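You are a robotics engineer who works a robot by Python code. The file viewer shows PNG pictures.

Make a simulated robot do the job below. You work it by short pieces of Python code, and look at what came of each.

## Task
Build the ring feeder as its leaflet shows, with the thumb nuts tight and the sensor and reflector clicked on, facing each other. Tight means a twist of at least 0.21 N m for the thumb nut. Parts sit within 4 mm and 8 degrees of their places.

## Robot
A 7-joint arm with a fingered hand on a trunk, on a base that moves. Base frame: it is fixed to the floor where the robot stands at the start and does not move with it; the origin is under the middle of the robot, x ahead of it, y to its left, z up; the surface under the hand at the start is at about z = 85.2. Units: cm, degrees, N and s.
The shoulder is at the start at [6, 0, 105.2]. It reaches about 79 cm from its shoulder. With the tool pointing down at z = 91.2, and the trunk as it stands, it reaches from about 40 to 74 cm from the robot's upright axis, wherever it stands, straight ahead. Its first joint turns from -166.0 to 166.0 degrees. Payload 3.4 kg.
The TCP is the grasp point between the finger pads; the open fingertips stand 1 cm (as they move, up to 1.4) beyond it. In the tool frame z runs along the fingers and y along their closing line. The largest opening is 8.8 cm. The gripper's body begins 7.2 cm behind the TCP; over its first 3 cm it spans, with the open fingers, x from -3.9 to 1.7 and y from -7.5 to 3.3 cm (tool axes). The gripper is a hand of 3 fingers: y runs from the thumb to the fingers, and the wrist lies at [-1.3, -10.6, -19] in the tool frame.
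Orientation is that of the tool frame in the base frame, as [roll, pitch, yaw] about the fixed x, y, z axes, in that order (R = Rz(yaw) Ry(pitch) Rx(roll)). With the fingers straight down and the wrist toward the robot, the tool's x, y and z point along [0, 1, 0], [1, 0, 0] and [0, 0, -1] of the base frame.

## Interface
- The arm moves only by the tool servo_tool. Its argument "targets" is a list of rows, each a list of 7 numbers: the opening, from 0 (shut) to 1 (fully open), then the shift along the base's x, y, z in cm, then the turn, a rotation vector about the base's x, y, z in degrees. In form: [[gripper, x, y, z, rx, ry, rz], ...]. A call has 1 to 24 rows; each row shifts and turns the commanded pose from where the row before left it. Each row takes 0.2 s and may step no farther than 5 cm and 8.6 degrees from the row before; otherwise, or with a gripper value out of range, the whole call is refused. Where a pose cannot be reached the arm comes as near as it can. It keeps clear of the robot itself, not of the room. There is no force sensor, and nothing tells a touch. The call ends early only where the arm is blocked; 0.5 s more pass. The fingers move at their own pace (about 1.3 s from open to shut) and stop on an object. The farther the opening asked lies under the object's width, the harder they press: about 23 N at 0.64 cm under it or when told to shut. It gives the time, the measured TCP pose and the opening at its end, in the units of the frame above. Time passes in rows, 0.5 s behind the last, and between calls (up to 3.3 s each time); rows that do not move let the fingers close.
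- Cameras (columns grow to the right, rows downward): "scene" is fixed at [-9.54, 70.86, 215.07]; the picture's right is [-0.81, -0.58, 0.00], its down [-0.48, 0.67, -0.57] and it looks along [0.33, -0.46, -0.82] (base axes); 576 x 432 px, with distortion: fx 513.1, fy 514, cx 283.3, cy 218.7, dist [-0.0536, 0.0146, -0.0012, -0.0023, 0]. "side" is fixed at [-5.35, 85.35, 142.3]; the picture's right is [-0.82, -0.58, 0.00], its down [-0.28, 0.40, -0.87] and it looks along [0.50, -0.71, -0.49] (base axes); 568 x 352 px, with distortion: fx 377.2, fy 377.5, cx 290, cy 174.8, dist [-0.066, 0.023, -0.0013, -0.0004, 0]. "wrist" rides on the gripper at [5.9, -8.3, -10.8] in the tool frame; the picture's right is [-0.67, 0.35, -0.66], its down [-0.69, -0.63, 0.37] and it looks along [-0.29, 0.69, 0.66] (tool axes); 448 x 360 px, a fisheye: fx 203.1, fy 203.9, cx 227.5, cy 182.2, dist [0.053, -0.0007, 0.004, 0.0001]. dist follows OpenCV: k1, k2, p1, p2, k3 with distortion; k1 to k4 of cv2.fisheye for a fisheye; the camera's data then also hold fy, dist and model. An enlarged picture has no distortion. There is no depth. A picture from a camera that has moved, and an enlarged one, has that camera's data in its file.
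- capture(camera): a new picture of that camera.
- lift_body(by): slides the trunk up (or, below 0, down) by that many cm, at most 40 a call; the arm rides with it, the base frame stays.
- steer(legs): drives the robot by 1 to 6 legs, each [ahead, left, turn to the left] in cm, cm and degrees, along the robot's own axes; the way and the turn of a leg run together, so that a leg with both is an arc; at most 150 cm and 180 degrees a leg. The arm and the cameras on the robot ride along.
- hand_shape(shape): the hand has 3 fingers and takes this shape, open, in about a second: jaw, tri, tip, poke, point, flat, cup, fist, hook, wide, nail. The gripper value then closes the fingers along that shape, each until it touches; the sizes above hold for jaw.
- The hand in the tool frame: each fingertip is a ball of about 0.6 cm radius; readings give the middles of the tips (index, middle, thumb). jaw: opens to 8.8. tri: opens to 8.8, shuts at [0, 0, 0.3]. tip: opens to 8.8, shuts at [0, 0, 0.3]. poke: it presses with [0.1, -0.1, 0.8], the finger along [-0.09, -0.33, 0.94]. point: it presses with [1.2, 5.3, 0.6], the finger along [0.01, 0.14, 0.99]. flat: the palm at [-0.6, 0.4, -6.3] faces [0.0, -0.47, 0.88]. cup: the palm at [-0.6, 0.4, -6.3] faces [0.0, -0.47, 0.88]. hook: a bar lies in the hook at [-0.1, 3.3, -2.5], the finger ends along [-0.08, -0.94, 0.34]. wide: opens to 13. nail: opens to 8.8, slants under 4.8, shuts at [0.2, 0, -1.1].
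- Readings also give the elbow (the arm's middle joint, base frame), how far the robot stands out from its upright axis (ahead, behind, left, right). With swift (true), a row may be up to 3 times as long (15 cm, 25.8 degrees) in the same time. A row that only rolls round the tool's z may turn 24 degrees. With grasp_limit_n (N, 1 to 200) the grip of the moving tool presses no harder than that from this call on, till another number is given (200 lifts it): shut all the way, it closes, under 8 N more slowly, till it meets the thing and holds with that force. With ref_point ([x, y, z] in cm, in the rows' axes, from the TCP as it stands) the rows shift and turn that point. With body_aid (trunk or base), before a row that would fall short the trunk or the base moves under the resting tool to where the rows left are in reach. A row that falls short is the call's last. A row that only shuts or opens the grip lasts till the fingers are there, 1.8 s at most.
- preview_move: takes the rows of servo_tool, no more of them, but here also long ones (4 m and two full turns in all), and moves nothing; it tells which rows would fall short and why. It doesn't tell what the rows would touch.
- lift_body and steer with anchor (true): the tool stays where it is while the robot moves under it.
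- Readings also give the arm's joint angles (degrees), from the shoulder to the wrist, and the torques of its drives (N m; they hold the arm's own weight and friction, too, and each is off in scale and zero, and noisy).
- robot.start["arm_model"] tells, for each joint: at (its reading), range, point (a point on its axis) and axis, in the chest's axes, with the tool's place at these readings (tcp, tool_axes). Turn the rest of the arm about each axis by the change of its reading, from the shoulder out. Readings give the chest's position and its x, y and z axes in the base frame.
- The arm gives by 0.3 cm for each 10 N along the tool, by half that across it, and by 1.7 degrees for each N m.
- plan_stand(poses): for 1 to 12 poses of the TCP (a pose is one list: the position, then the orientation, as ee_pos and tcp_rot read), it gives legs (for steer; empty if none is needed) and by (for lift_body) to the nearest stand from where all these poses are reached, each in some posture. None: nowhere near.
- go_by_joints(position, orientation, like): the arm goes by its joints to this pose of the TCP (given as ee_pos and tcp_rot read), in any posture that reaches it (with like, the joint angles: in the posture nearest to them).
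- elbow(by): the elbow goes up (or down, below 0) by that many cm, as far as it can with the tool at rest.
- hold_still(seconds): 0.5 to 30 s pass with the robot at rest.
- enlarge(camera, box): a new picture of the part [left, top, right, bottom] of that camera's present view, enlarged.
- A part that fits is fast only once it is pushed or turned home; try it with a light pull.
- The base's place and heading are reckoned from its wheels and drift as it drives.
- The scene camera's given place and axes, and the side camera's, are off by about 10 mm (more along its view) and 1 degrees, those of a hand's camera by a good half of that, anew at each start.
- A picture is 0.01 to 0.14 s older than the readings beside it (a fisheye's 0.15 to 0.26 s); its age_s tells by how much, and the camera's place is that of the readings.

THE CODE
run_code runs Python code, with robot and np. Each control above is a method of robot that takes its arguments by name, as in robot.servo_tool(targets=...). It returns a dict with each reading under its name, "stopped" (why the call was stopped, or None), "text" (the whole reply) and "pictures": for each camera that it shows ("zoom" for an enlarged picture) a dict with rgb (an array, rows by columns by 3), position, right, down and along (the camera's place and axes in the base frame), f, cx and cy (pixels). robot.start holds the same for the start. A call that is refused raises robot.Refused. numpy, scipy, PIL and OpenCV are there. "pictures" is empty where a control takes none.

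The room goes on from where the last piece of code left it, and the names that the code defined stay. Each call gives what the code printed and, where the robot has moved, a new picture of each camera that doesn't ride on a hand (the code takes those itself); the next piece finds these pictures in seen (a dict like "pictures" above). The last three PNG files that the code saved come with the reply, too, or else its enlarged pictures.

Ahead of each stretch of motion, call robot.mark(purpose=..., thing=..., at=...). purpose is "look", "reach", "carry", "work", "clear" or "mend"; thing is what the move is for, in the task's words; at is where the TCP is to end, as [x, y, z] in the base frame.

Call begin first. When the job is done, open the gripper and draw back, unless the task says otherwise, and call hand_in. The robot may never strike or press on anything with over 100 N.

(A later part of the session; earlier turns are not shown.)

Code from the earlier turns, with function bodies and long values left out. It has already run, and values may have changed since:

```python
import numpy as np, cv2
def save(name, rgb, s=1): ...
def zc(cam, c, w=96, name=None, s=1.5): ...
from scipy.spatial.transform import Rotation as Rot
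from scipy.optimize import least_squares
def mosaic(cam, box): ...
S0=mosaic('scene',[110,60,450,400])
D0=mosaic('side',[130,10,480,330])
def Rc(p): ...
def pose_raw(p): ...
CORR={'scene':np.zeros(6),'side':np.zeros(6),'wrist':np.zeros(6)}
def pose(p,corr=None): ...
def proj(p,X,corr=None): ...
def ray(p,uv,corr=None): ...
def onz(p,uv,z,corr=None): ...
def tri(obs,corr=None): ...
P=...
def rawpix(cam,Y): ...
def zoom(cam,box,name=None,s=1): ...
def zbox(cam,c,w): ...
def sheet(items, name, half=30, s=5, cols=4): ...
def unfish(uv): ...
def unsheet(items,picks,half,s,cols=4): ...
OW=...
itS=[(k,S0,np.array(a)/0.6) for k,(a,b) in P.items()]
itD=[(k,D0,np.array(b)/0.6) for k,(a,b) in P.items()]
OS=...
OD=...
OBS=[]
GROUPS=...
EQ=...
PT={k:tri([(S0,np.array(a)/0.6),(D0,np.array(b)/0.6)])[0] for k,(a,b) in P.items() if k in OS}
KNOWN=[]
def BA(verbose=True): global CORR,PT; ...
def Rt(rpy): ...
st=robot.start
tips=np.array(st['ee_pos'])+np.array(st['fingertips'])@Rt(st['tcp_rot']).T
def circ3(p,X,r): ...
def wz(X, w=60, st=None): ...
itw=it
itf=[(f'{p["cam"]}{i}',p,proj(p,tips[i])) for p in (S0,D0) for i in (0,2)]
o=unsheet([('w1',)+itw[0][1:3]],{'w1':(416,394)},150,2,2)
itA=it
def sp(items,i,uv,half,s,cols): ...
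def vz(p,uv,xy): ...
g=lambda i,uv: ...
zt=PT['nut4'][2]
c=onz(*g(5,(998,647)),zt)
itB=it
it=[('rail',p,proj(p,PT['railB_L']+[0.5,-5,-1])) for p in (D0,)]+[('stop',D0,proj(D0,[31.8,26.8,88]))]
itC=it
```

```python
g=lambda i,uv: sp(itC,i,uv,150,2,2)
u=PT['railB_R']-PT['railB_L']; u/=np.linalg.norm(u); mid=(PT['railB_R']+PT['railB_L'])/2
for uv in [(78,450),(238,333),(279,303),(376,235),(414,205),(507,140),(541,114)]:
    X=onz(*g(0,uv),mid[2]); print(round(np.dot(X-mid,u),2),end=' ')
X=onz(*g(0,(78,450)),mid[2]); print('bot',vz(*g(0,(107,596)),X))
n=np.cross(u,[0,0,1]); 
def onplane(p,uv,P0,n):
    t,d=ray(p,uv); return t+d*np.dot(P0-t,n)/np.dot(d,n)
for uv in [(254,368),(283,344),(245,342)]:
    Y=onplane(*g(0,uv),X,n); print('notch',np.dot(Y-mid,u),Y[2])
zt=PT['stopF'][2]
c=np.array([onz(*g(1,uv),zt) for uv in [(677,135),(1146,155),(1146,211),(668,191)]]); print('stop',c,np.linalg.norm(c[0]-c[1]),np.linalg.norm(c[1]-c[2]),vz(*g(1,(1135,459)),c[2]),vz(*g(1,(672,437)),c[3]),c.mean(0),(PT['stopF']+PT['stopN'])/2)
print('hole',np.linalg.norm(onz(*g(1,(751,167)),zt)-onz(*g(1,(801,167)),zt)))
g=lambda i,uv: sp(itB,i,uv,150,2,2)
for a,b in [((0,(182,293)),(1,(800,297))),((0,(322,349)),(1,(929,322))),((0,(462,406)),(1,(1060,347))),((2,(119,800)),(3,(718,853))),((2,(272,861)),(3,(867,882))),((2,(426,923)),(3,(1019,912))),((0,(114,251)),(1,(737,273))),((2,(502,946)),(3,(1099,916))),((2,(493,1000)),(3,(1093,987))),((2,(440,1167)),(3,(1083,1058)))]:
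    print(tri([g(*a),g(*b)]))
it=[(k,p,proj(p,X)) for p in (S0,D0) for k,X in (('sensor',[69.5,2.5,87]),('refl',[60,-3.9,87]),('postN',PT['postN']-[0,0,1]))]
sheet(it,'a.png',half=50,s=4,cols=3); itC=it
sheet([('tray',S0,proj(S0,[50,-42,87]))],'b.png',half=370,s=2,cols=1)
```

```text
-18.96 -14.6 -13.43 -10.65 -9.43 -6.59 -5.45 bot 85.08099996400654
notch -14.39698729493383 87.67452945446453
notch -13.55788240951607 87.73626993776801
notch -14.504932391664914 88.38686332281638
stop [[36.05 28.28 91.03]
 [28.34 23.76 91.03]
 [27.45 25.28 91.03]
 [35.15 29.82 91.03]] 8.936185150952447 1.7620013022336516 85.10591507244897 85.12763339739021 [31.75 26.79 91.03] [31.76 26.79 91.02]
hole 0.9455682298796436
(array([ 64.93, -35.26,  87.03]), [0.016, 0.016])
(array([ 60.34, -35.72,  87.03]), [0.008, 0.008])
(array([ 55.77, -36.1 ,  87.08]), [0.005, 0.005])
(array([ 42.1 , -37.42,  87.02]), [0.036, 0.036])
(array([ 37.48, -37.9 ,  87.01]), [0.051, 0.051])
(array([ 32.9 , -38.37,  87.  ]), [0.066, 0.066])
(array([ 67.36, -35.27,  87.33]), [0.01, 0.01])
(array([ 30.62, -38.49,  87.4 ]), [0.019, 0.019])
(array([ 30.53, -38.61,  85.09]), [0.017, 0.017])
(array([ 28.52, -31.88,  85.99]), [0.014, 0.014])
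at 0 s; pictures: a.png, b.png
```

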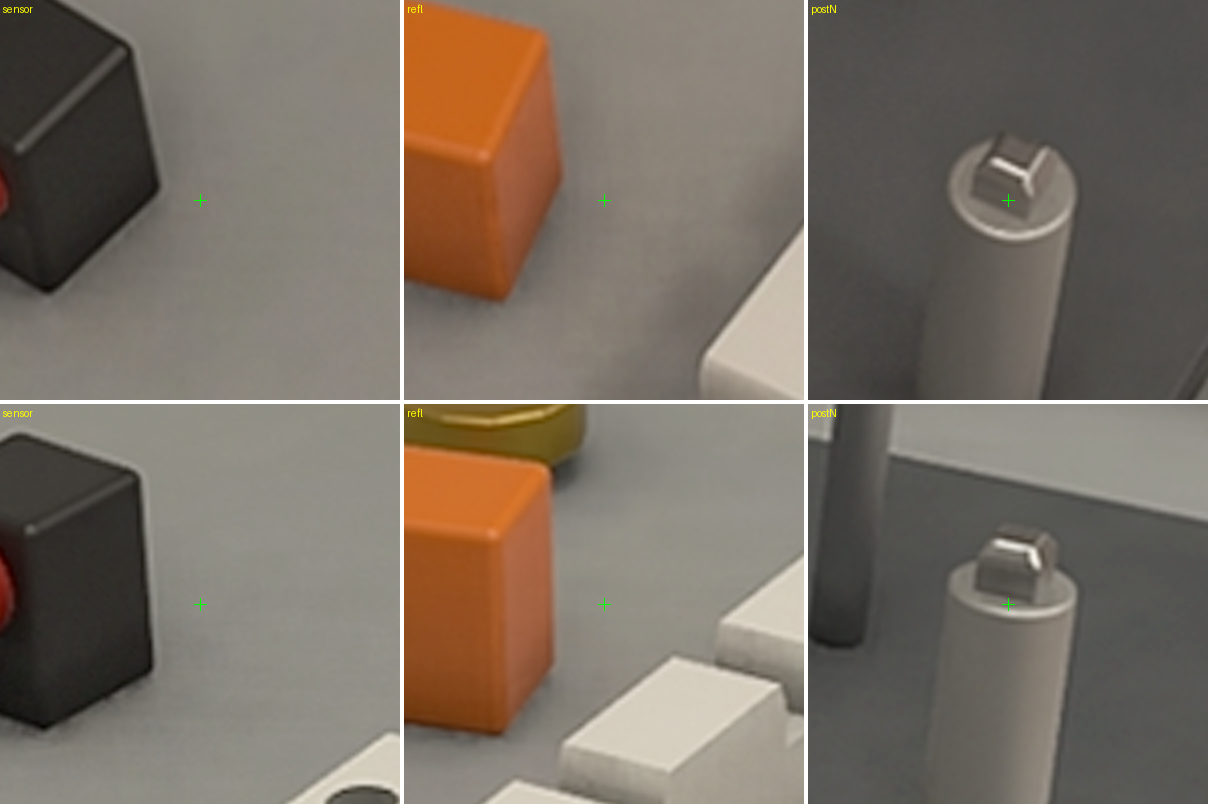

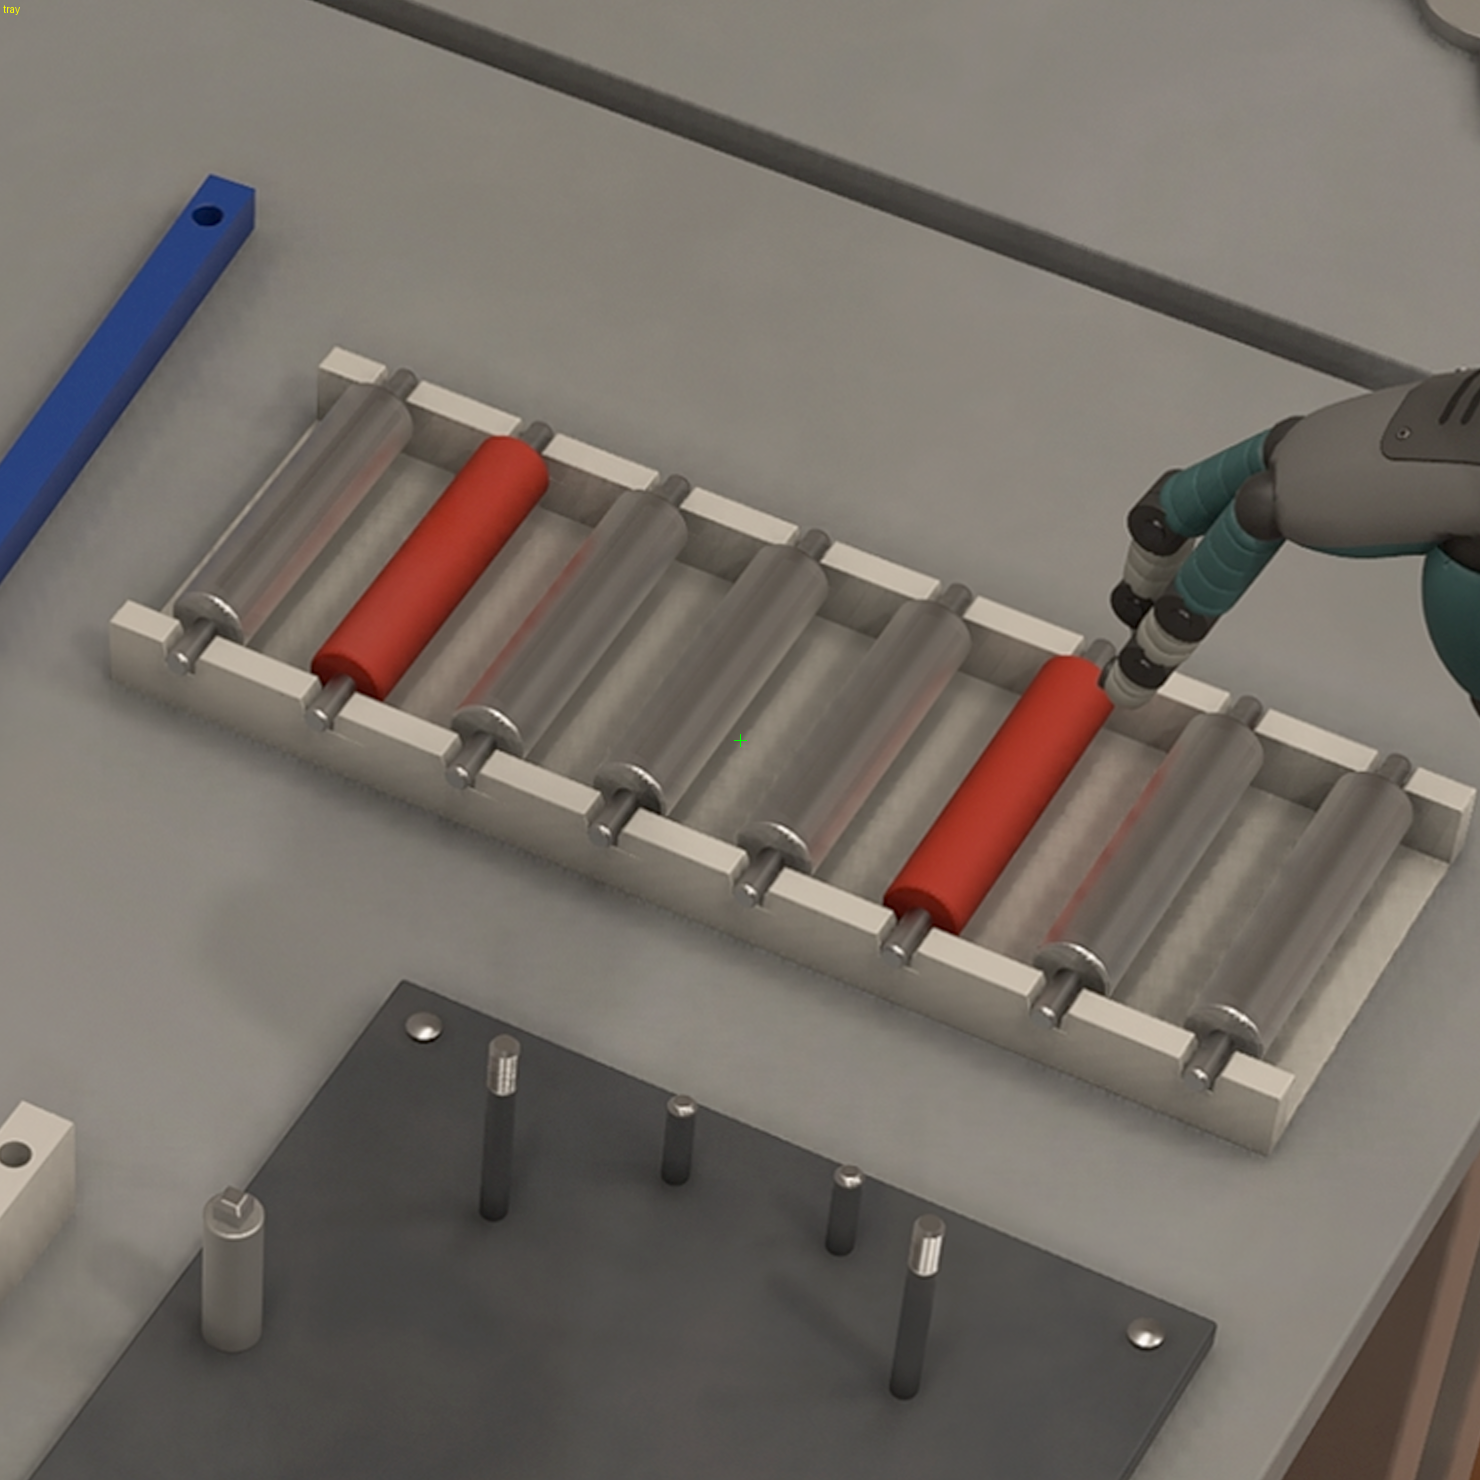

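```python
itT=[('tray',S0,proj(S0,[50,-42,87]))]
g=lambda uv: sp(itT,0,uv,370,2,1)
near=[(183,661),(320,716),(460,772),(603,829),(749,890),(897,950),(1047,1013),(1200,1076)]
far=[(404,381),(540,433),(677,487),(817,541),(958,596),(1101,651),(1247,708),(1397,767)]
for a,b in zip(near,far):
    A=onz(*g(a),87.03);B=onz(*g(b),87.03); print(A,B,np.linalg.norm(A-B),(A+B)/2,np.degrees(np.arctan2(*(A-B)[1::-1])))
print('dia',np.linalg.norm(onz(*g((886,903)),87.03)-onz(*g((959,930)),87.03)), 'body',onz(*g((922,916)),87.03),onz(*g((1078,693)),87.03))
am=robot.start['arm_model']
Q0=np.radians(am['at']); RNG=np.array(am['range']); PP=np.array(am['point']); AX=np.array(am['axis']); AX/=np.linalg.norm(AX,axis=1)[:,None]
T0p=np.array(am['tcp']); T0R=np.array(am['tool_axes']).T
def rod(a,th):
    K=np.array([[0,-a[2],a[1]],[a[2],0,-a[0]],[-a[1],a[0],0]]); return np.eye(3)+np.sin(th)*K+(1-np.cos(th))*K@K
def fk(q):
    R=np.eye(3); t=np.zeros(3); ps=[];ax=[]
    for i in range(7):
        ps.append(R@PP[i]+t); ax.append(R@AX[i])
        Ri=rod(AX[i],q[i]-Q0[i]); t=t+R@(PP[i]-Ri@PP[i]); R=R@Ri
    return R@T0p+t,R@T0R,np.array(ps),np.array(ax)
def Rpsi(psi,tilt=0):
    c,s=np.cos(np.radians(psi)),np.sin(np.radians(psi))
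    R=np.array([[-s,c,0],[c,s,0],[0,0,-1.]]).T
    return R@Rot.from_euler('x',-tilt,degrees=True).as_matrix()  # tilt>0: fingers lean toward tool y
LO,HI=np.radians(RNG[:,0]),np.radians(RNG[:,1])
def ik(p,R,q,it=60,center=0.05):
    q=q.copy()
    for k in range(it):
        x,Rr,ps,ax=fk(q); e=np.concatenate([(p-x)/20,Rot.from_matrix(R@Rr.T).as_rotvec()])
        J=np.vstack([np.cross(ax,x-ps).T/20,ax.T])
        Ji=J.T@np.linalg.inv(J@J.T+1e-3*np.eye(6))
        m=(q-(LO+HI)/2)/((HI-LO)/2)
        dq=Ji@e-(np.eye(7)-Ji@J)@(center*m**5*4)*(k<it-10)
        n=np.abs(dq).max(); dq*=min(1,0.3/max(n,1e-9)); q=np.clip(q+dq,LO,HI)
    x,Rr,ps,ax=fk(q)
    return q,np.linalg.norm(p-x),np.degrees(np.linalg.norm(Rot.from_matrix(R@Rr.T).as_rotvec()))
print(Rpsi(0))
x,R,ps,ax=fk(Q0); print(np.linalg.norm(ps[3]-ps[1]),np.linalg.norm(ps[5]-ps[3]))
for e in (2,20,147):
    q=Q0.copy(); q[3]=np.radians(e); ps=fk(q)[2]; print(e,np.linalg.norm(ps[5]-ps[1]))
def yawrange(X,base,dz=0):
    p=np.array(X,float)-[base[0],base[1],105.2+dz]
    az=np.degrees(np.arctan2(p[1],p[0]-6))
    q0=np.radians([-az,10,0,100,0,50,0.]); q0,e,a=ik(p,Rpsi(az),q0,100)
    if e>0.1 or a>0.5: return None
    out=[]
    for sg in (-1,1):
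        q=q0; last=0
        for d in range(10,200,10):
            q,e,a=ik(p,Rpsi(az+sg*d),q,25)
            if e>0.1 or a>0.5: break
            last=d
        out.append(round(az+sg*last))
    return out,np.degrees(q0).round()
for base in ([0,0],[-8,-8],[-14,-8]):
  for k in ('stud_NL','stud_FR'):
    print(base,k,yawrange(PT[k],base))
```

```text
[ 64.87 -35.42  87.03] [ 66.2  -48.86  87.03] 13.49992905748815 [ 65.53 -42.14  87.03] 95.6266528571215
[ 60.37 -35.87  87.03] [ 61.62 -49.31  87.03] 13.49399251534267 [ 60.99 -42.59  87.03] 95.2896365298104
[ 55.85 -36.33  87.03] [ 57.03 -49.7   87.03] 13.419909139707835 [ 56.44 -43.01  87.03] 95.07284825730484
[ 51.3  -36.79  87.03] [ 52.45 -50.13  87.03] 13.382831285317252 [ 51.87 -43.46  87.03] 94.9236896435341
[ 46.67 -37.17  87.03] [ 47.89 -50.54  87.03] 13.417883697700422 [ 47.28 -43.85  87.03] 95.19636728234673
[ 42.09 -37.61  87.03] [ 43.35 -50.97  87.03] 13.41971913478651 [ 42.72 -44.29  87.03] 95.36630458792911
[ 37.49 -37.97  87.03] [ 38.77 -51.38  87.03] 13.46422957266142 [ 38.13 -44.67  87.03] 95.467534644051
[ 32.89 -38.38  87.03] [ 34.13 -51.77  87.03] 13.450813554229153 [ 33.51 -45.07  87.03] 95.29927869069856
dia 2.2178781853105485 body [ 42.19 -39.11  87.03] [ 43.03 -49.12  87.03]
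[[ 0.  1.  0.]
 [ 1.  0.  0.]
 [ 0.  0. -1.]]
26.26257793896098 31.248028737826008
2 57.20819917770437
20 57.42711299798374
147 23.29450055045871
[0, 0] stud_NL None
[0, 0] stud_FR ([-181, 109], array([ 34.,  16.,   1., 114.,   4.,  13.,  -6.]))
[-8, -8] stud_NL ([-163, 217], array([-28.,  -3.,  -3., 138.,  10.,   8., -12.]))
[-8, -8] stud_FR ([-138, 92], array([ 21.,  23.,   1., 104.,   3.,  16.,  -4.]))
[-14, -8] stud_NL ([-156, 204], array([-20.,   8.,   1., 125.,   6.,  10.,  -8.]))
[-14, -8] stud_FR ([-106, 64], array([18., 35.,  1., 86.,  2., 22., -3.]))
at 0 s; pictures: none, as the robot has not moved
```

```python
for uv in [(560,1220),(700,980),(950,560),(1110,300)]: print('table edge',onz(S0,np.array(uv)/0.6,85.12))
print('platform',tri([(S0,np.array((785,915))/0.6),(D0,np.array((903,835))/0.6)]),tri([(S0,np.array((985,652))/0.6),(D0,np.array((1060,630))/0.6)]))
print('leaflet',tri([(S0,np.array((333,566))/0.6),(D0,np.array((384,606))/0.6)]),tri([(S0,np.array((123,294))/0.6),(D0,np.array((207,281))/0.6)]),onz(S0,np.array((14,965))/0.6,85.3))
print('wall',onz(S0,np.array((230,410))/0.6,85.12),onz(S0,np.array((590,15))/0.6,85.12))
def chk(X,psi,base,dz):
    p=np.array(X,float)-[base[0],base[1],105.2+dz]
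    az=np.degrees(np.arctan2(p[1],p[0]-6))
    q0=np.radians([-az,10,0,100,0,30,0.]); q,e,a=ik(p,Rpsi(psi),q0,150)
    ps=fk(q)[2]
    return f'{"OK " if e<0.05 and a<0.3 else "BAD"} d={np.linalg.norm(ps[5]-ps[1]):.1f} q={np.degrees(q).round()} elbow={(ps[3]+[base[0],base[1],105.2+dz]).round()}'
T1=[('railA',(55.45,0.8,87.8),5),('railB',(60.3,25.3,87.8),5),('railF',(44.9,-6.8,88.6),5),('railN',(32.6,-7.9,88.6),5),('railB up',(60.3,25.3,97),5),('barB',(41.2,46.7,86.3),95),('nut1',(66.4,-9.8,86.3),-9),('sensor',(70,3.3,87.5),0),('postN',(29.5,-18.2,93),5),('stop',(40.7,-28.2,91),95)]
for dz in (-10,-16):
    for k,X,psi in T1: print(dz,k,chk(X,psi,(0,0),dz))
T2=[('r0',(65.5,-42,87.3),5),('r0up',(65.5,-42,93),5),('r7',(33.5,-45,87.3),5),('p1',(37.5,6.6,89.3),95),('p1',(37.5,6.6,89.3),-85),('p8',(40,-21.3,89.3),95),('p8',(40,-21.3,89.3),-85),('barA',(72.85,-34.9,86.3),9),('barF',(44.9,-6.8,90.8),5)]
for dz in (-4,):
    for k,X,psi in T2: print(dz,k,chk(X,psi,(2,-25),dz))
```

```text
table edge [18.01 45.22 85.12]
table edge [20.11 25.24 85.12]
table edge [ 24.35 -18.54  85.12]
table edge [ 27.3  -53.5   85.12]
platform (array([17.51, 17.84, 86.63]), [0.021, 0.021]) (array([16.69, -9.83, 88.66]), [0.147, 0.147])
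leaflet (array([67.18, 12.61, 85.24]), [0.039, 0.039]) (array([ 81.91,  14.34, 111.42]), [0.02, 0.02]) [62.56 54.17 85.3 ]
wall [86.6   4.8  85.12] [ 92.84 -58.92  85.12]
-10 railA OK  d=40.6 q=[  4.  16.   3. 104.   9.  23. -14.] elbow=[ 16.  -1. 119.]
-10 railB OK  d=50.8 q=[-33.  39.  -9.  70. -14.  38.  31.] elbow=[ 22.  10. 113.]
-10 railF OK  d=32.2 q=[ 19.  -4.   1. 126.  32.  26. -47.] elbow=[  8.  -1. 121.]
-10 railN BAD d=23.3 q=[ 19. -30. -11. 147.  28.  33. -55.] elbow=[ -4.   3. 119.]
-10 railB up OK  d=53.7 q=[-32.  37.  -8.  56. -11.  53.  26.] elbow=[ 22.   9. 114.]
-10 barB OK  d=53.0 q=[-34.  48.  19.  60.  18.  51. -60.] elbow=[ 23.  13. 110.]
-10 nut1 OK  d=51.5 q=[11. 42.  0. 67.  2. 34. -3.] elbow=[ 26.  -4. 112.]
-10 sensor OK  d=54.5 q=[-3. 50. -1. 51. -1. 42.  3.] elbow=[ 28.   1. 109.]
-10 postN OK  d=29.4 q=[ 40. -21. -15. 133.  34.  52. -77.] elbow=[  1.   3. 121.]
-10 stop OK  d=55.3 q=[  66.   57.   51.   46.  -10.  111. -122.] elbow=[ 18. -20. 107.]
-16 railA OK  d=42.7 q=[  3.  11.   2.  98.   7.  34. -11.] elbow=[ 15.  -0. 114.]
-16 railB OK  d=52.5 q=[-32.  37.  -8.  62. -12.  47.  28.] elbow=[ 22.   9. 108.]
-16 railF OK  d=35.0 q=[ 18.  -9.   1. 120.  23.  36. -37.] elbow=[  6.   0. 115.]
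-16 railN OK  d=26.4 q=[ 22. -35.  -7. 140.  22.  45. -46.] elbow=[ -5.   4. 113.]
-16 railB up OK  d=56.3 q=[-31.  41.  -8.  38.  -9.  67.  23.] elbow=[ 23.  10. 107.]
-16 barB OK  d=54.5 q=[-36.  46.  18.  51.  17.  60. -55.] elbow=[ 23.  13. 105.]
-16 nut1 OK  d=53.0 q=[11. 40.  0. 60.  1. 44. -2.] elbow=[ 25.  -4. 107.]
-16 sensor OK  d=56.1 q=[-3. 51. -1. 40. -1. 53.  2.] elbow=[ 28.   1. 103.]
-16 postN OK  d=33.2 q=[ 38. -24. -15. 124.  28.  61. -68.] elbow=[ -0.   4. 114.]
-16 stop BAD d=57.5 q=[  53.   61.   40.   16.   -4.  115. -121.] elbow=[ 22. -18.  99.]
-4 r0 OK  d=51.0 q=[ 30.  47.  12.  69.  15.  32. -39.] elbow=[ 27. -35. 116.]
-4 r0up OK  d=51.9 q=[ 28.  43.  10.  65.  15.  40. -36.] elbow=[ 26. -34. 118.]
-4 r7 OK  d=27.2 q=[  53.    0.   -3.  138.   59.   38. -108.] elbow=[ 10. -28. 127.]
-4 p1 OK  d=38.7 q=[-11.  20.  26. 110.  38.  39. -89.] elbow=[ 20. -21. 125.]
-4 p1 OK  d=50.6 q=[-89.  57. -57.  71.  15.  95. 122.] elbow=[ 11.  -2. 114.]
-4 p8 OK  d=35.5 q=[  48.   16.   40.  118.   29.   62. -120.] elbow=[ 16. -31. 126.]
-4 p8 OK  d=33.7 q=[-55.  10. -31. 123. -33.  66. 127.] elbow=[ 14. -20. 126.]
-4 barA OK  d=56.1 q=[ 16.  65.   8.  39.  11.  43. -29.] elbow=[ 32. -31. 109.]
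-4 barF OK  d=32.0 q=[-39.   3.  -8. 127. -44.  22.  64.] elbow=[ 12. -22. 127.]
at 0 s; pictures: none, as the robot has not moved
```

```python
from scipy.spatial.transform import Slerp
ST=dict(robot.start); CMD=[np.array(ST['ee_pos'],float),Rt(ST['tcp_rot'])]; G=[1.0]
LOG=[]
def upd(r,show=True):
    global ST
    ST=r; LOG.append({k:v for k,v in r.items() if k not in('pictures','text')})
    if show:
        R=Rt(r['tcp_rot']); 
        print('t',r['time_s'],'pos',r['ee_pos'],'psi',round(psi_of(R),2),'err',np.array(r['ee_pos'])-CMD[0],np.degrees(Rot.from_matrix(R@CMD[1].T).as_rotvec()),'w',r['width'],'stop',r['stopped'])
        print('   q',r['joint angles'],'tau',r['joint torques'])
    return r
def psi_of(R): return float(np.degrees(np.arctan2(R[1,1],R[0,1])))
def mkrows(wps,v=4.0,w=7.5,blend=3.0,g=None,ease=True,start=None):
    # wps: list of (pos,R[,g]); g takes effect from the start of the leg to that waypoint
    p0,R0=start or CMD
    Ps=[np.array(p0,float)]+[np.array(x[0],float) for x in wps]; Rs=[R0]+[x[1] for x in wps]
    gs=[]; gg=G[0] if g is None else g
    for x in wps:
        if len(x)>2 and x[2] is not None: gg=x[2]
        gs.append(gg)
    n=len(wps)
    dR=[Rot.from_matrix(Rs[i+1]@Rs[i].T).as_rotvec() for i in range(n)]
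    vs=[(x[3] if len(x)>3 else v) for x in wps]
    L=np.array([max(np.linalg.norm(Ps[i+1]-Ps[i])/vs[i],np.degrees(np.linalg.norm(dR[i]))/w,1e-3) for i in range(n)])  # rows per leg
    S=np.concatenate([[0],np.cumsum(L)]); D=[np.linalg.norm(Ps[i+1]-Ps[i]) for i in range(n)]
    def lin(s):
        i=min(max(np.searchsorted(S,s,'right')-1,0),n-1); a=(s-S[i])/L[i]
        return Ps[i]+a*(Ps[i+1]-Ps[i]),Rot.from_rotvec(a*dR[i]).as_matrix()@Rs[i],gs[i]
    def at(s):
        p,R,g_=lin(s)
        for j in range(1,n):
            b0=L[j-1]*min(0.5,blend/max(D[j-1],1e-6)); b1=L[j]*min(0.5,blend/max(D[j],1e-6))
            if S[j]-b0<s<S[j]+b1:
                a=(s-S[j]+b0)/(b0+b1); A=lin(S[j]-b0)[0]; B=lin(S[j]+b1)[0]
                p=(1-a)**2*A+2*a*(1-a)*Ps[j]+a*a*B
        return p,R,g_
    N=max(1,int(np.ceil(S[-1]+(1.2 if ease and S[-1]>1.5 else 0))))
    while True:
        wt=np.ones(N)
        if ease and N>=4: wt[0]=0.55; wt[-1]=0.4; wt[-2]=0.85
        ss=np.cumsum(wt)/wt.sum()*S[-1]; rows=[]; pp,RR=Ps[0],Rs[0]
        for s in ss:
            p,R,g_=at(min(s,S[-1]-1e-9)); rows.append([float(g_)]+list(p-pp)+list(np.degrees(Rot.from_matrix(R@RR.T).as_rotvec()))); pp,RR=p,R
        a=np.array(rows); roll=w>8.5
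        if np.linalg.norm(a[:,1:4],axis=1).max()<4.95 and np.linalg.norm(a[:,4:],axis=1).max()<(23.5 if roll else 8.5): break
        N+=1
    return [[float(x) for x in r] for r in rows]
def send(rows,show=True,**kw):
    k=int(np.ceil(len(rows)/24)); m=int(np.ceil(len(rows)/k))
    for i in range(0,len(rows),m):
        ch=rows[i:i+m]; r=robot.servo_tool(targets=ch,**kw)
        for x in ch:
            CMD[0]=CMD[0]+np.array(x[1:4]); CMD[1]=Rot.from_rotvec(np.radians(x[4:])).as_matrix()@CMD[1]; G[0]=x[0]
        upd(r,show and i+m>=len(rows))
        if r['stopped']:
            print('STOPPED:',r['text']); raise RuntimeError('stopped')
    return r
def go(wps,v=4.0,w=7.5,blend=3.0,g=None,ease=True,pre=[],post=[],show=True,**kw): return send(pre+mkrows(wps,v,w,blend,g,ease)+post,show,**kw)
def prev(wps,**k):
    rows=mkrows(wps,**k); print(len(rows),'rows:',robot.preview_move(targets=rows[:24])['text'])
def grip(g,**kw): return send([[g,0,0,0,0,0,0]],**kw)
def lift(by,**kw):
    r=robot.lift_body(by=by,**kw)
    if not kw.get('anchor'): CMD[0]=CMD[0]+[0,0,by]
    return upd(r)
def ang(v): return float(np.degrees(np.arctan2(v[1],v[0])))
cA=(PT['railA_L']+PT['railA_R'])/2; psiA=ang(PT['railA_L']-PT['railA_R'])-90
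print(cA,psiA)
robot.mark(purpose='reach',thing='rail',at=[float(cA[0]),float(cA[1]),87.6])
r=lift(-15); print(r['text'])
wps=[((cA[0]-3,cA[1]-2,99),Rpsi(psiA),0.45),((cA[0],cA[1],93),Rpsi(psiA))]
prev(wps)
r=go(wps); print(r['text'])
```

```text
[55.45  0.84 88.66] 5.138969261184926
t 2.3 pos [24.85, -21.89, 102.74] psi -0.0 err [-0.05  0.01  0.01] [-0.  -0.1  0. ] w 8.77 stop None
   q [47.0, -21.7, -16.5, 105.6, 27.1, 78.5, -64.8] tau [0.06, -2.67, 0.95, -4.86, 0.37, -0.3, 0.1]
time_s: 2.3
ee_pos: [24.85, -21.89, 102.74]
tcp_rot: [179.9, 0.0, 90.0]
width: 8.77
shape: jaw
fingertips: [[0.49, 4.89, 0.17], [-0.94, 5.02, 0.26], [0.03, -4.97, 0.09]]
joint angles: [47.0, -21.7, -16.5, 105.6, 27.1, 78.5, -64.8]
joint torques: [0.06, -2.67, 0.95, -4.86, 0.37, -0.3, 0.1]
elbow: [0.78, 4.08, 115.52]
trunk travel left (down, up): [-37.5, 21.5]
robot x, y, heading: [-0.01, 0.27, 0.0]
stands out: [31.3, 24.5, 23.8, 27.9]
chest position: [-0.13, 0.03, 90.12]
chest axes: [[1.0, 0.0, 0.0009], [0.0, 1.0, -0.0003], [-0.0009, 0.0003, 1.0]]
12 rows: every row is in reach
fingertips at the last pose, as now bent (base frame): [[60.4, 1.7, 92.8], [60.6, 0.3, 92.7], [50.6, 0.3, 92.9]]
t 5.5 pos [55.56, 0.74, 93.1] psi 5.1 err [ 0.11 -0.1   0.1 ] [-0.01  0.1  -0.04] w 3.94 stop None
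   q [24.6, 11.7, 25.6, 91.3, -2.0, 41.3, -5.1] tau [0.23, -8.68, 0.73, -5.17, 0.06, -0.51, 0.02]
time_s: 5.5
ee_pos: [55.56, 0.74, 93.1]
tcp_rot: [-179.9, 0.0, 95.1]
width: 3.94
shape: jaw
fingertips: [[0.48, 2.58, 0.32], [-0.96, 2.63, 0.29], [-0.07, -2.6, 0.26]]
joint angles: [24.6, 11.7, 25.6, 91.3, -2.0, 41.3, -5.1]
joint torques: [0.23, -8.68, 0.73, -5.17, 0.06, -0.51, 0.02]
elbow: [14.36, -2.08, 115.12]
joints allow a turn about the tool's z of: [110.0, -90.0]
trunk travel left (down, up): [-37.5, 21.5]
robot x, y, heading: [-0.01, 0.27, 0.0]
stands out: [61.2, 24.5, 23.9, 23.7]
chest position: [-0.02, 0.25, 90.15]
chest axes: [[1.0, 0.0, 0.0003], [0.0, 1.0, -0.0005], [-0.0003, 0.0005, 1.0]]
at 6 s; pictures: scene, side
```

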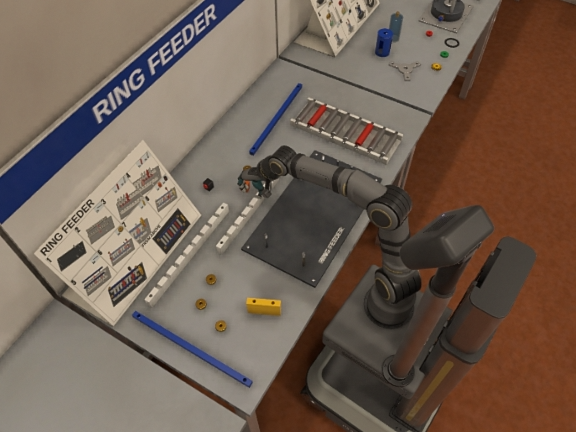

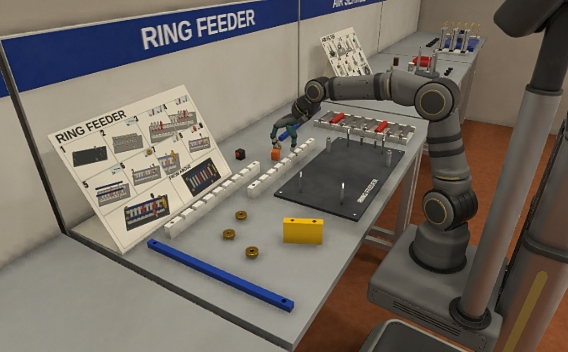

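```python
def wcap():
    p=robot.capture(camera='wrist')['pictures']['wrist']; p['cam']='wrist'; return p
def rawproj(p,X):
    t,R=pose(p); return rawpix(p['cam'],(np.asarray(X,float)-t)@R)
FIX={'scene':S0,'side':D0}
def zat(cam,X,w=None,wp=None):
    p=FIX[cam] if cam!='wrist' else (wp or wcap())
    return zbox(cam,rawproj(p,X),w or {'scene':96,'side':94,'wrist':60}[cam])
def tipsW(st=None):
    st=st or ST; return np.array(st['ee_pos'])+np.array(st['fingertips'])@Rt(st['tcp_rot']).T
def circ(X,r,n=(0,0,1),k=40):
    n=np.array(n,float); a=np.cross(n,[0.3,0.2,0.1]); a/=np.linalg.norm(a); b=np.cross(n,a); th=np.linspace(0,2*np.pi,k)
    return np.asarray(X)+r*(np.outer(np.cos(th),a)+np.outer(np.sin(th),b))
wp=wcap(); save('a.png',wp['rgb'],2.5)
print({k:v for k,v in wp.items() if k!='rgb'})
vis=[k for k in PT if np.linalg.norm(rawproj(wp,PT[k])-[227.5,182.2])<225 and 15<rawproj(wp,PT[k])[1]<345]
print(vis)
it=[]
for k in vis:
    p=zat('wrist',PT[k],50,wp); it.append((k,p,proj(p,PT[k]),[proj(p,circ(PT[k],0.475))]))
T=tipsW()
for i in range(3):
    p=zat('wrist',T[i],70,wp); it.append((f'w{i}',p,proj(p,T[i]),[circ3(p,t,0.6) for t in T]))
sheet(it,'b.png',half=100,s=2,cols=3); itW=it
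it=[]
for cam in ('scene','side'):
    p=zat(cam,T.mean(0)); it.append((cam,p,proj(p,T.mean(0)-[0,0,1]),[circ3(p,t,0.6) for t in T]))
sheet(it,'c.png',half=100,s=3,cols=2); itF=it
```

```text
{'position': array([ 46.87,   5.74, 103.78]), 'right': array([ 0.41, -0.64,  0.65]), 'down': array([-0.57, -0.74, -0.37]), 'along': array([ 0.72, -0.22, -0.66]), 'f': 203.1, 'cx': 227.5, 'cy': 182.2, 'fy': 203.9, 'dist': array([ 0.05, -0.  ,  0.  ,  0.  ]), 'model': 'fisheye', 'age_s': 0.187, 'cam': 'wrist'}
['railA_L', 'railA_R', 'railB_R', 'barA_L', 'barA_R', 'nut1', 'scr_FL']
at 6 s; pictures: a.png, b.png, c.png
```

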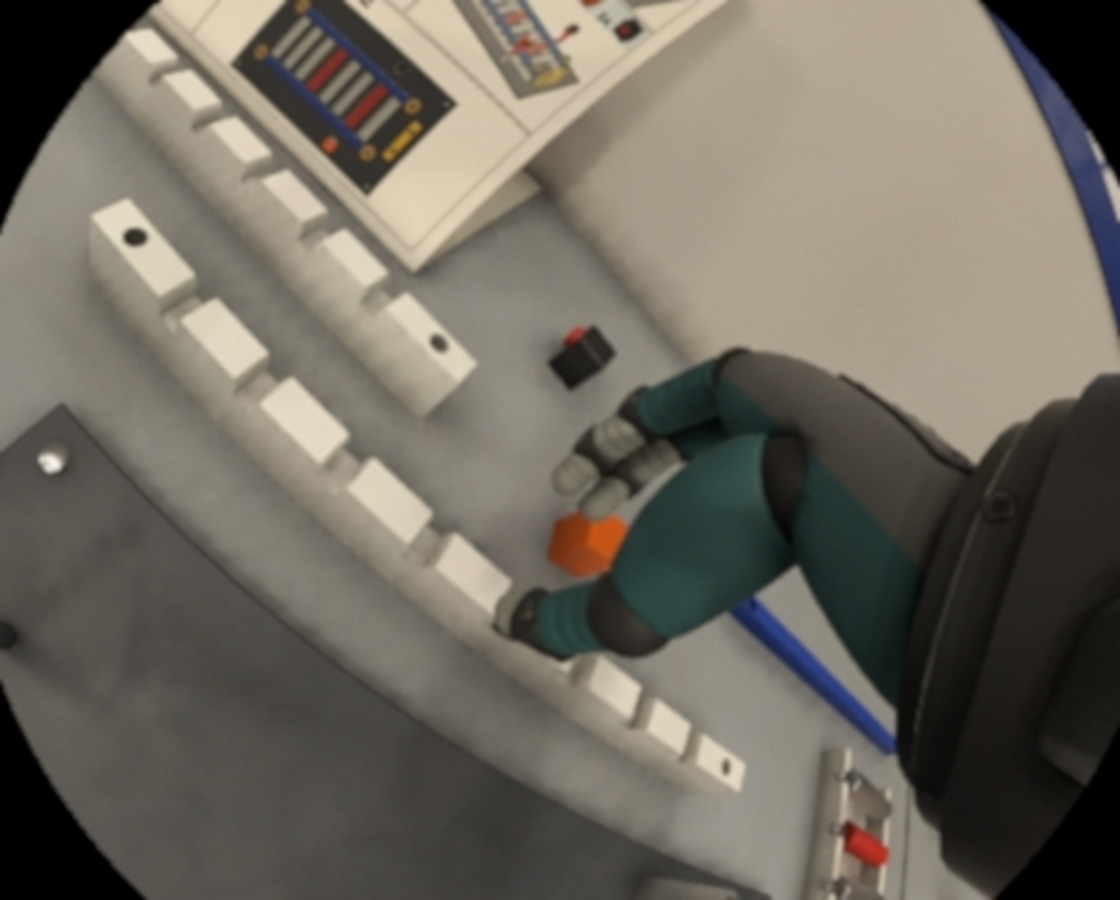

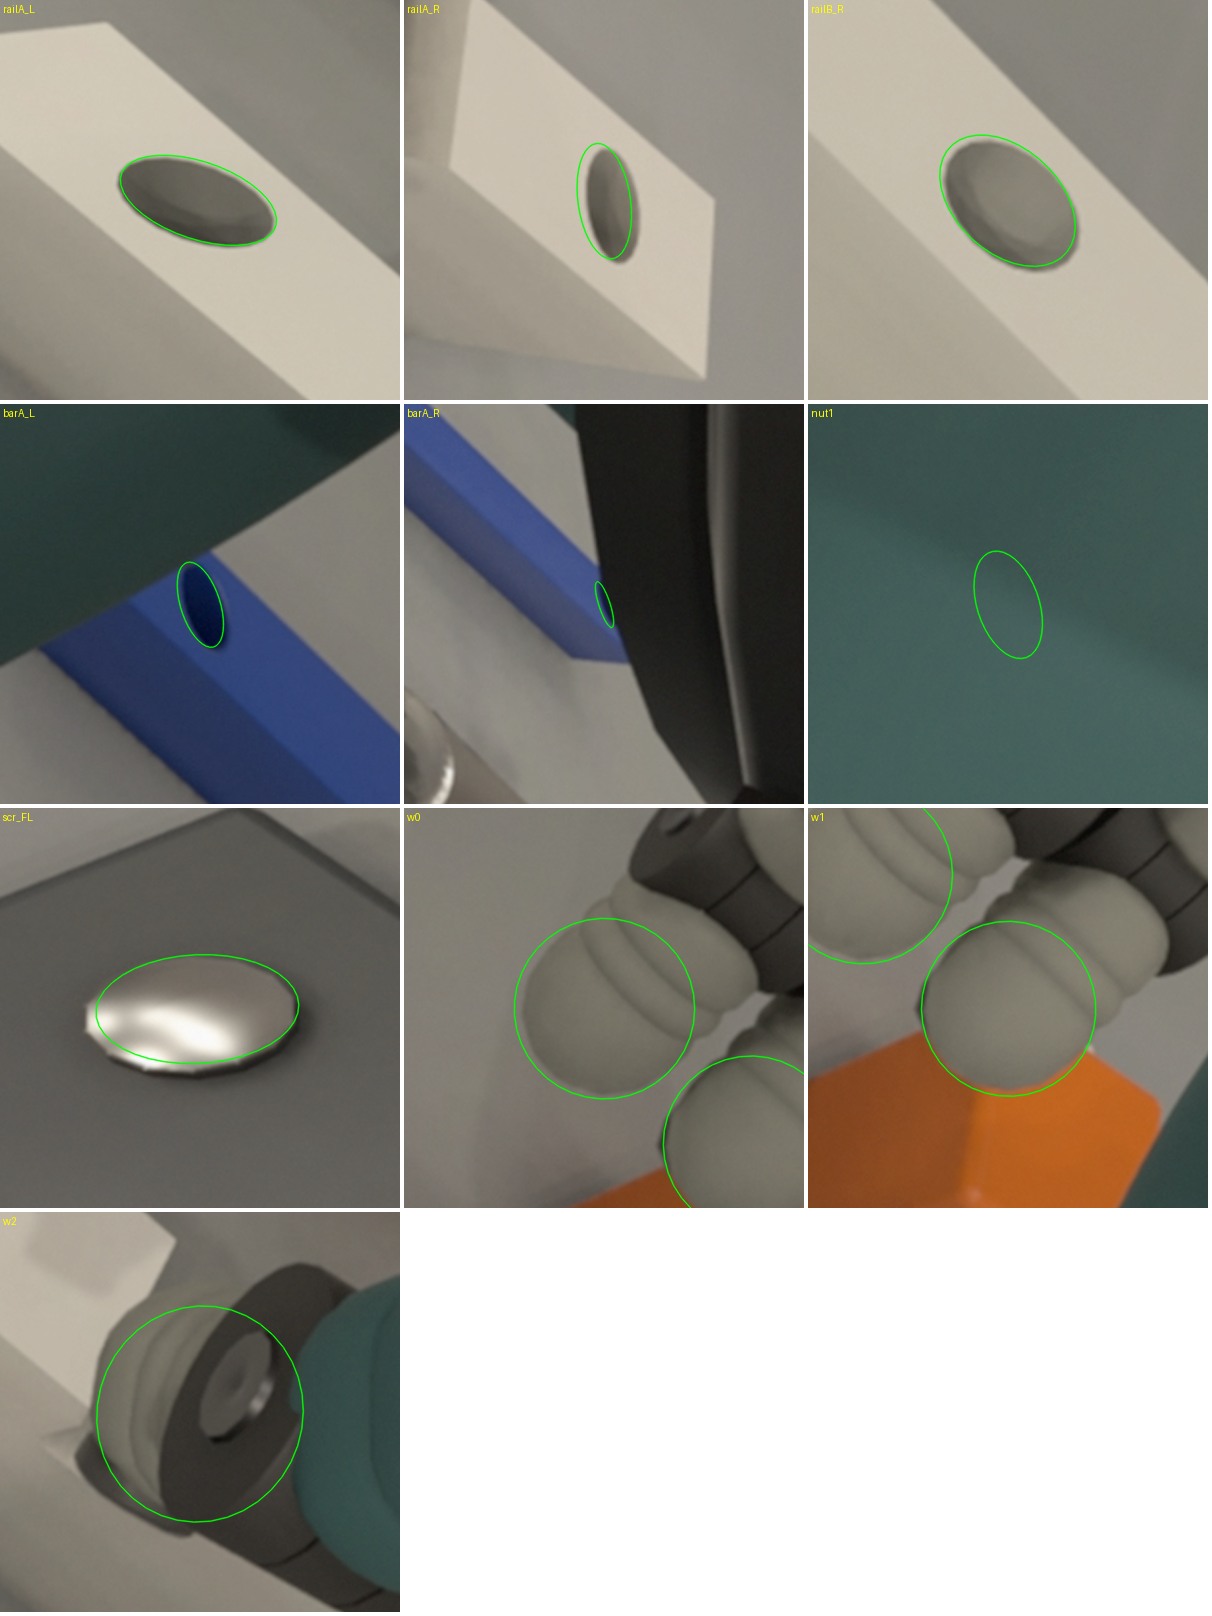

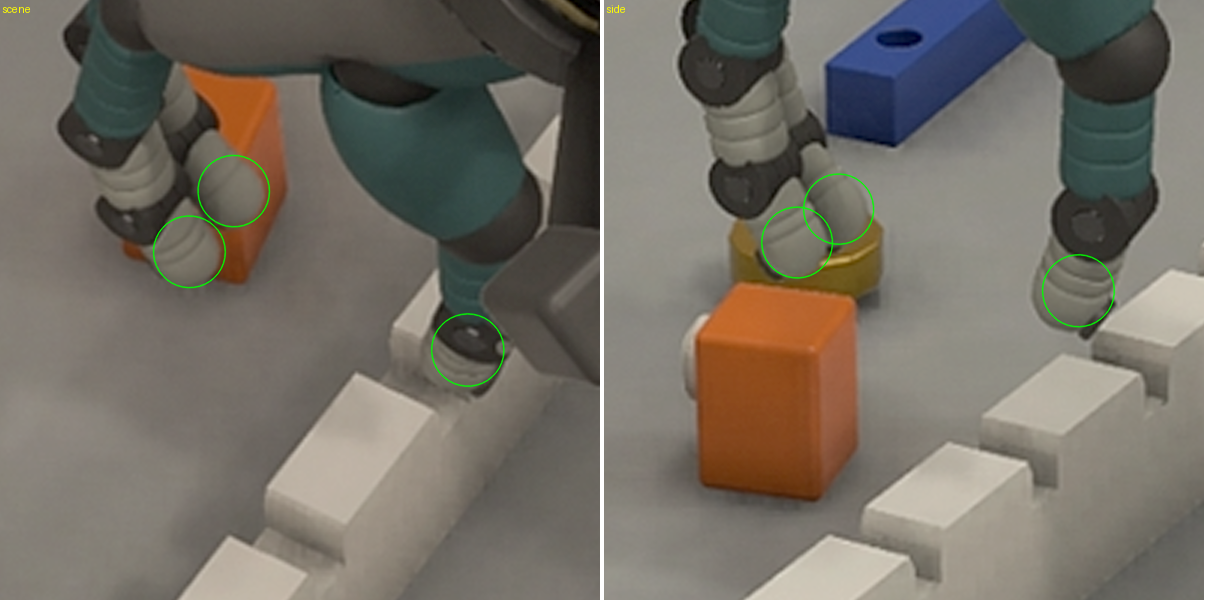

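```python
for k,(p,uv) in unsheet(itW,{'railA_L':(197,202),'railA_R':(613,206),'railB_R':(1011,205),'barA_L':(204,607),'scr_FL':(193,1014)},100,2,3).items(): OBS.append((k,p,uv,1.3))
for k,(p,uv) in unsheet(itW,{'w0':(607,1008),'w1':(1006,1005)},100,2,3).items(): KNOWN.append((T[int(k[1])],p,uv,0.05))
for i,uv,j in [(0,(184,251),0),(0,(229,190),1),(1,(792,242),0),(1,(834,208),1),(1,(1073,294),2)]: KNOWN.append((T[j],*sp(itF,i,uv,100,3,2),0.08))
BA()
cA=(PT['railA_L']+PT['railA_R'])/2; psiA=ang(PT['railA_L']-PT['railA_R'])-90
cF=(PT['stud_FL']+PT['stud_FR'])/2; cN=(PT['stud_NL']+PT['stud_NR'])/2; psiP=(ang(PT['stud_FL']-PT['stud_FR'])+ang(PT['stud_NL']-PT['stud_NR']))/2-90
print(cA,psiA,cF,cN,psiP)
def mark(purpose,thing,at): robot.mark(purpose=purpose,thing=thing,at=[round(float(x),2) for x in at])
mark('reach','rail',(cA[0],cA[1],87.5))
r=go([((cA[0],cA[1],87.5),Rpsi(psiA))],v=2.5)
r=grip(0.0); print(r['fingertips'])
```

```text
cost 6.15670113304322 []
scene [-0.28 -0.33  0.86] [ 0.31 -0.96  0.26]
side [0.53 0.22 0.24] [0.24 0.04 0.41]
wrist [-0.01  0.11 -0.63] [0.1  0.5  0.15]
railA_L [53.85 17.89 88.7 ]
railA_R [ 56.93 -16.29  88.7 ]
railB_L [58.68 42.28 88.7 ]
railB_R [61.75  8.1  88.7 ]
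barA_L [ 70.07 -17.96  86.68]
barA_R [ 75.45 -51.85  86.68]
barB_F [58.22 48.15 86.68]
barB_N [24.05 44.98 86.68]
nut1 [66.35 -9.78 86.5 ]
nut2 [49.73 28.01 86.5 ]
nut3 [47.01 35.44 86.5 ]
nut4 [38.41 37.21 86.5 ]
stopF [33.89 27.96 91.07]
stopN [29.58 25.46 91.07]
scr_FL [47.89 13.45 86.28]
scr_NL [26.03 11.48 86.28]
scr_FR [ 51.64 -28.28  86.28]
scr_NR [ 29.78 -30.26  86.28]
stud_FL [43.35 10.28 92.91]
stud_NL [31.04  9.15 92.91]
stud_FR [ 46.41 -23.9   92.91]
stud_NR [ 34.11 -25.02  92.91]
pinF [ 43.14 -27.91  89.06]
pinN [ 38.19 -28.38  89.06]
postF [ 49.88 -16.42  91.63]
postN [ 29.43 -18.25  91.63]
[34.32, 34.32, 34.32, 34.32, 34.31, 34.31]
[55.39  0.8  88.7 ] 5.146433741296718 [44.88 -6.81 92.91] [32.58 -7.94 92.91] 5.129574984649864
t 6.8 pos [55.56, 0.64, 87.49] psi 5.1 err [ 0.17 -0.16 -0.01] [-0.01  0.1  -0.05] w 3.94 stop None
   q [24.0, 13.7, 24.8, 98.9, -3.0, 31.8, -4.9] tau [0.45, -8.01, 0.76, -4.9, 0.06, -0.57, 0.02]
t 8.6 pos [55.6, 0.82, 87.48] psi 5.2 err [ 0.21  0.02 -0.02] [-0.01  0.1   0.05] w 1.12 stop None
   q [24.0, 13.7, 24.8, 99.0, -3.0, 31.8, -4.9] tau [1.26, -9.32, 0.35, -5.83, -0.06, -0.79, 0.05]
[[0.24, 1.06, 0.28], [-1.03, 1.08, 0.34], [-0.1, -1.26, 0.14]]
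at 9 s; pictures: scene, side
```

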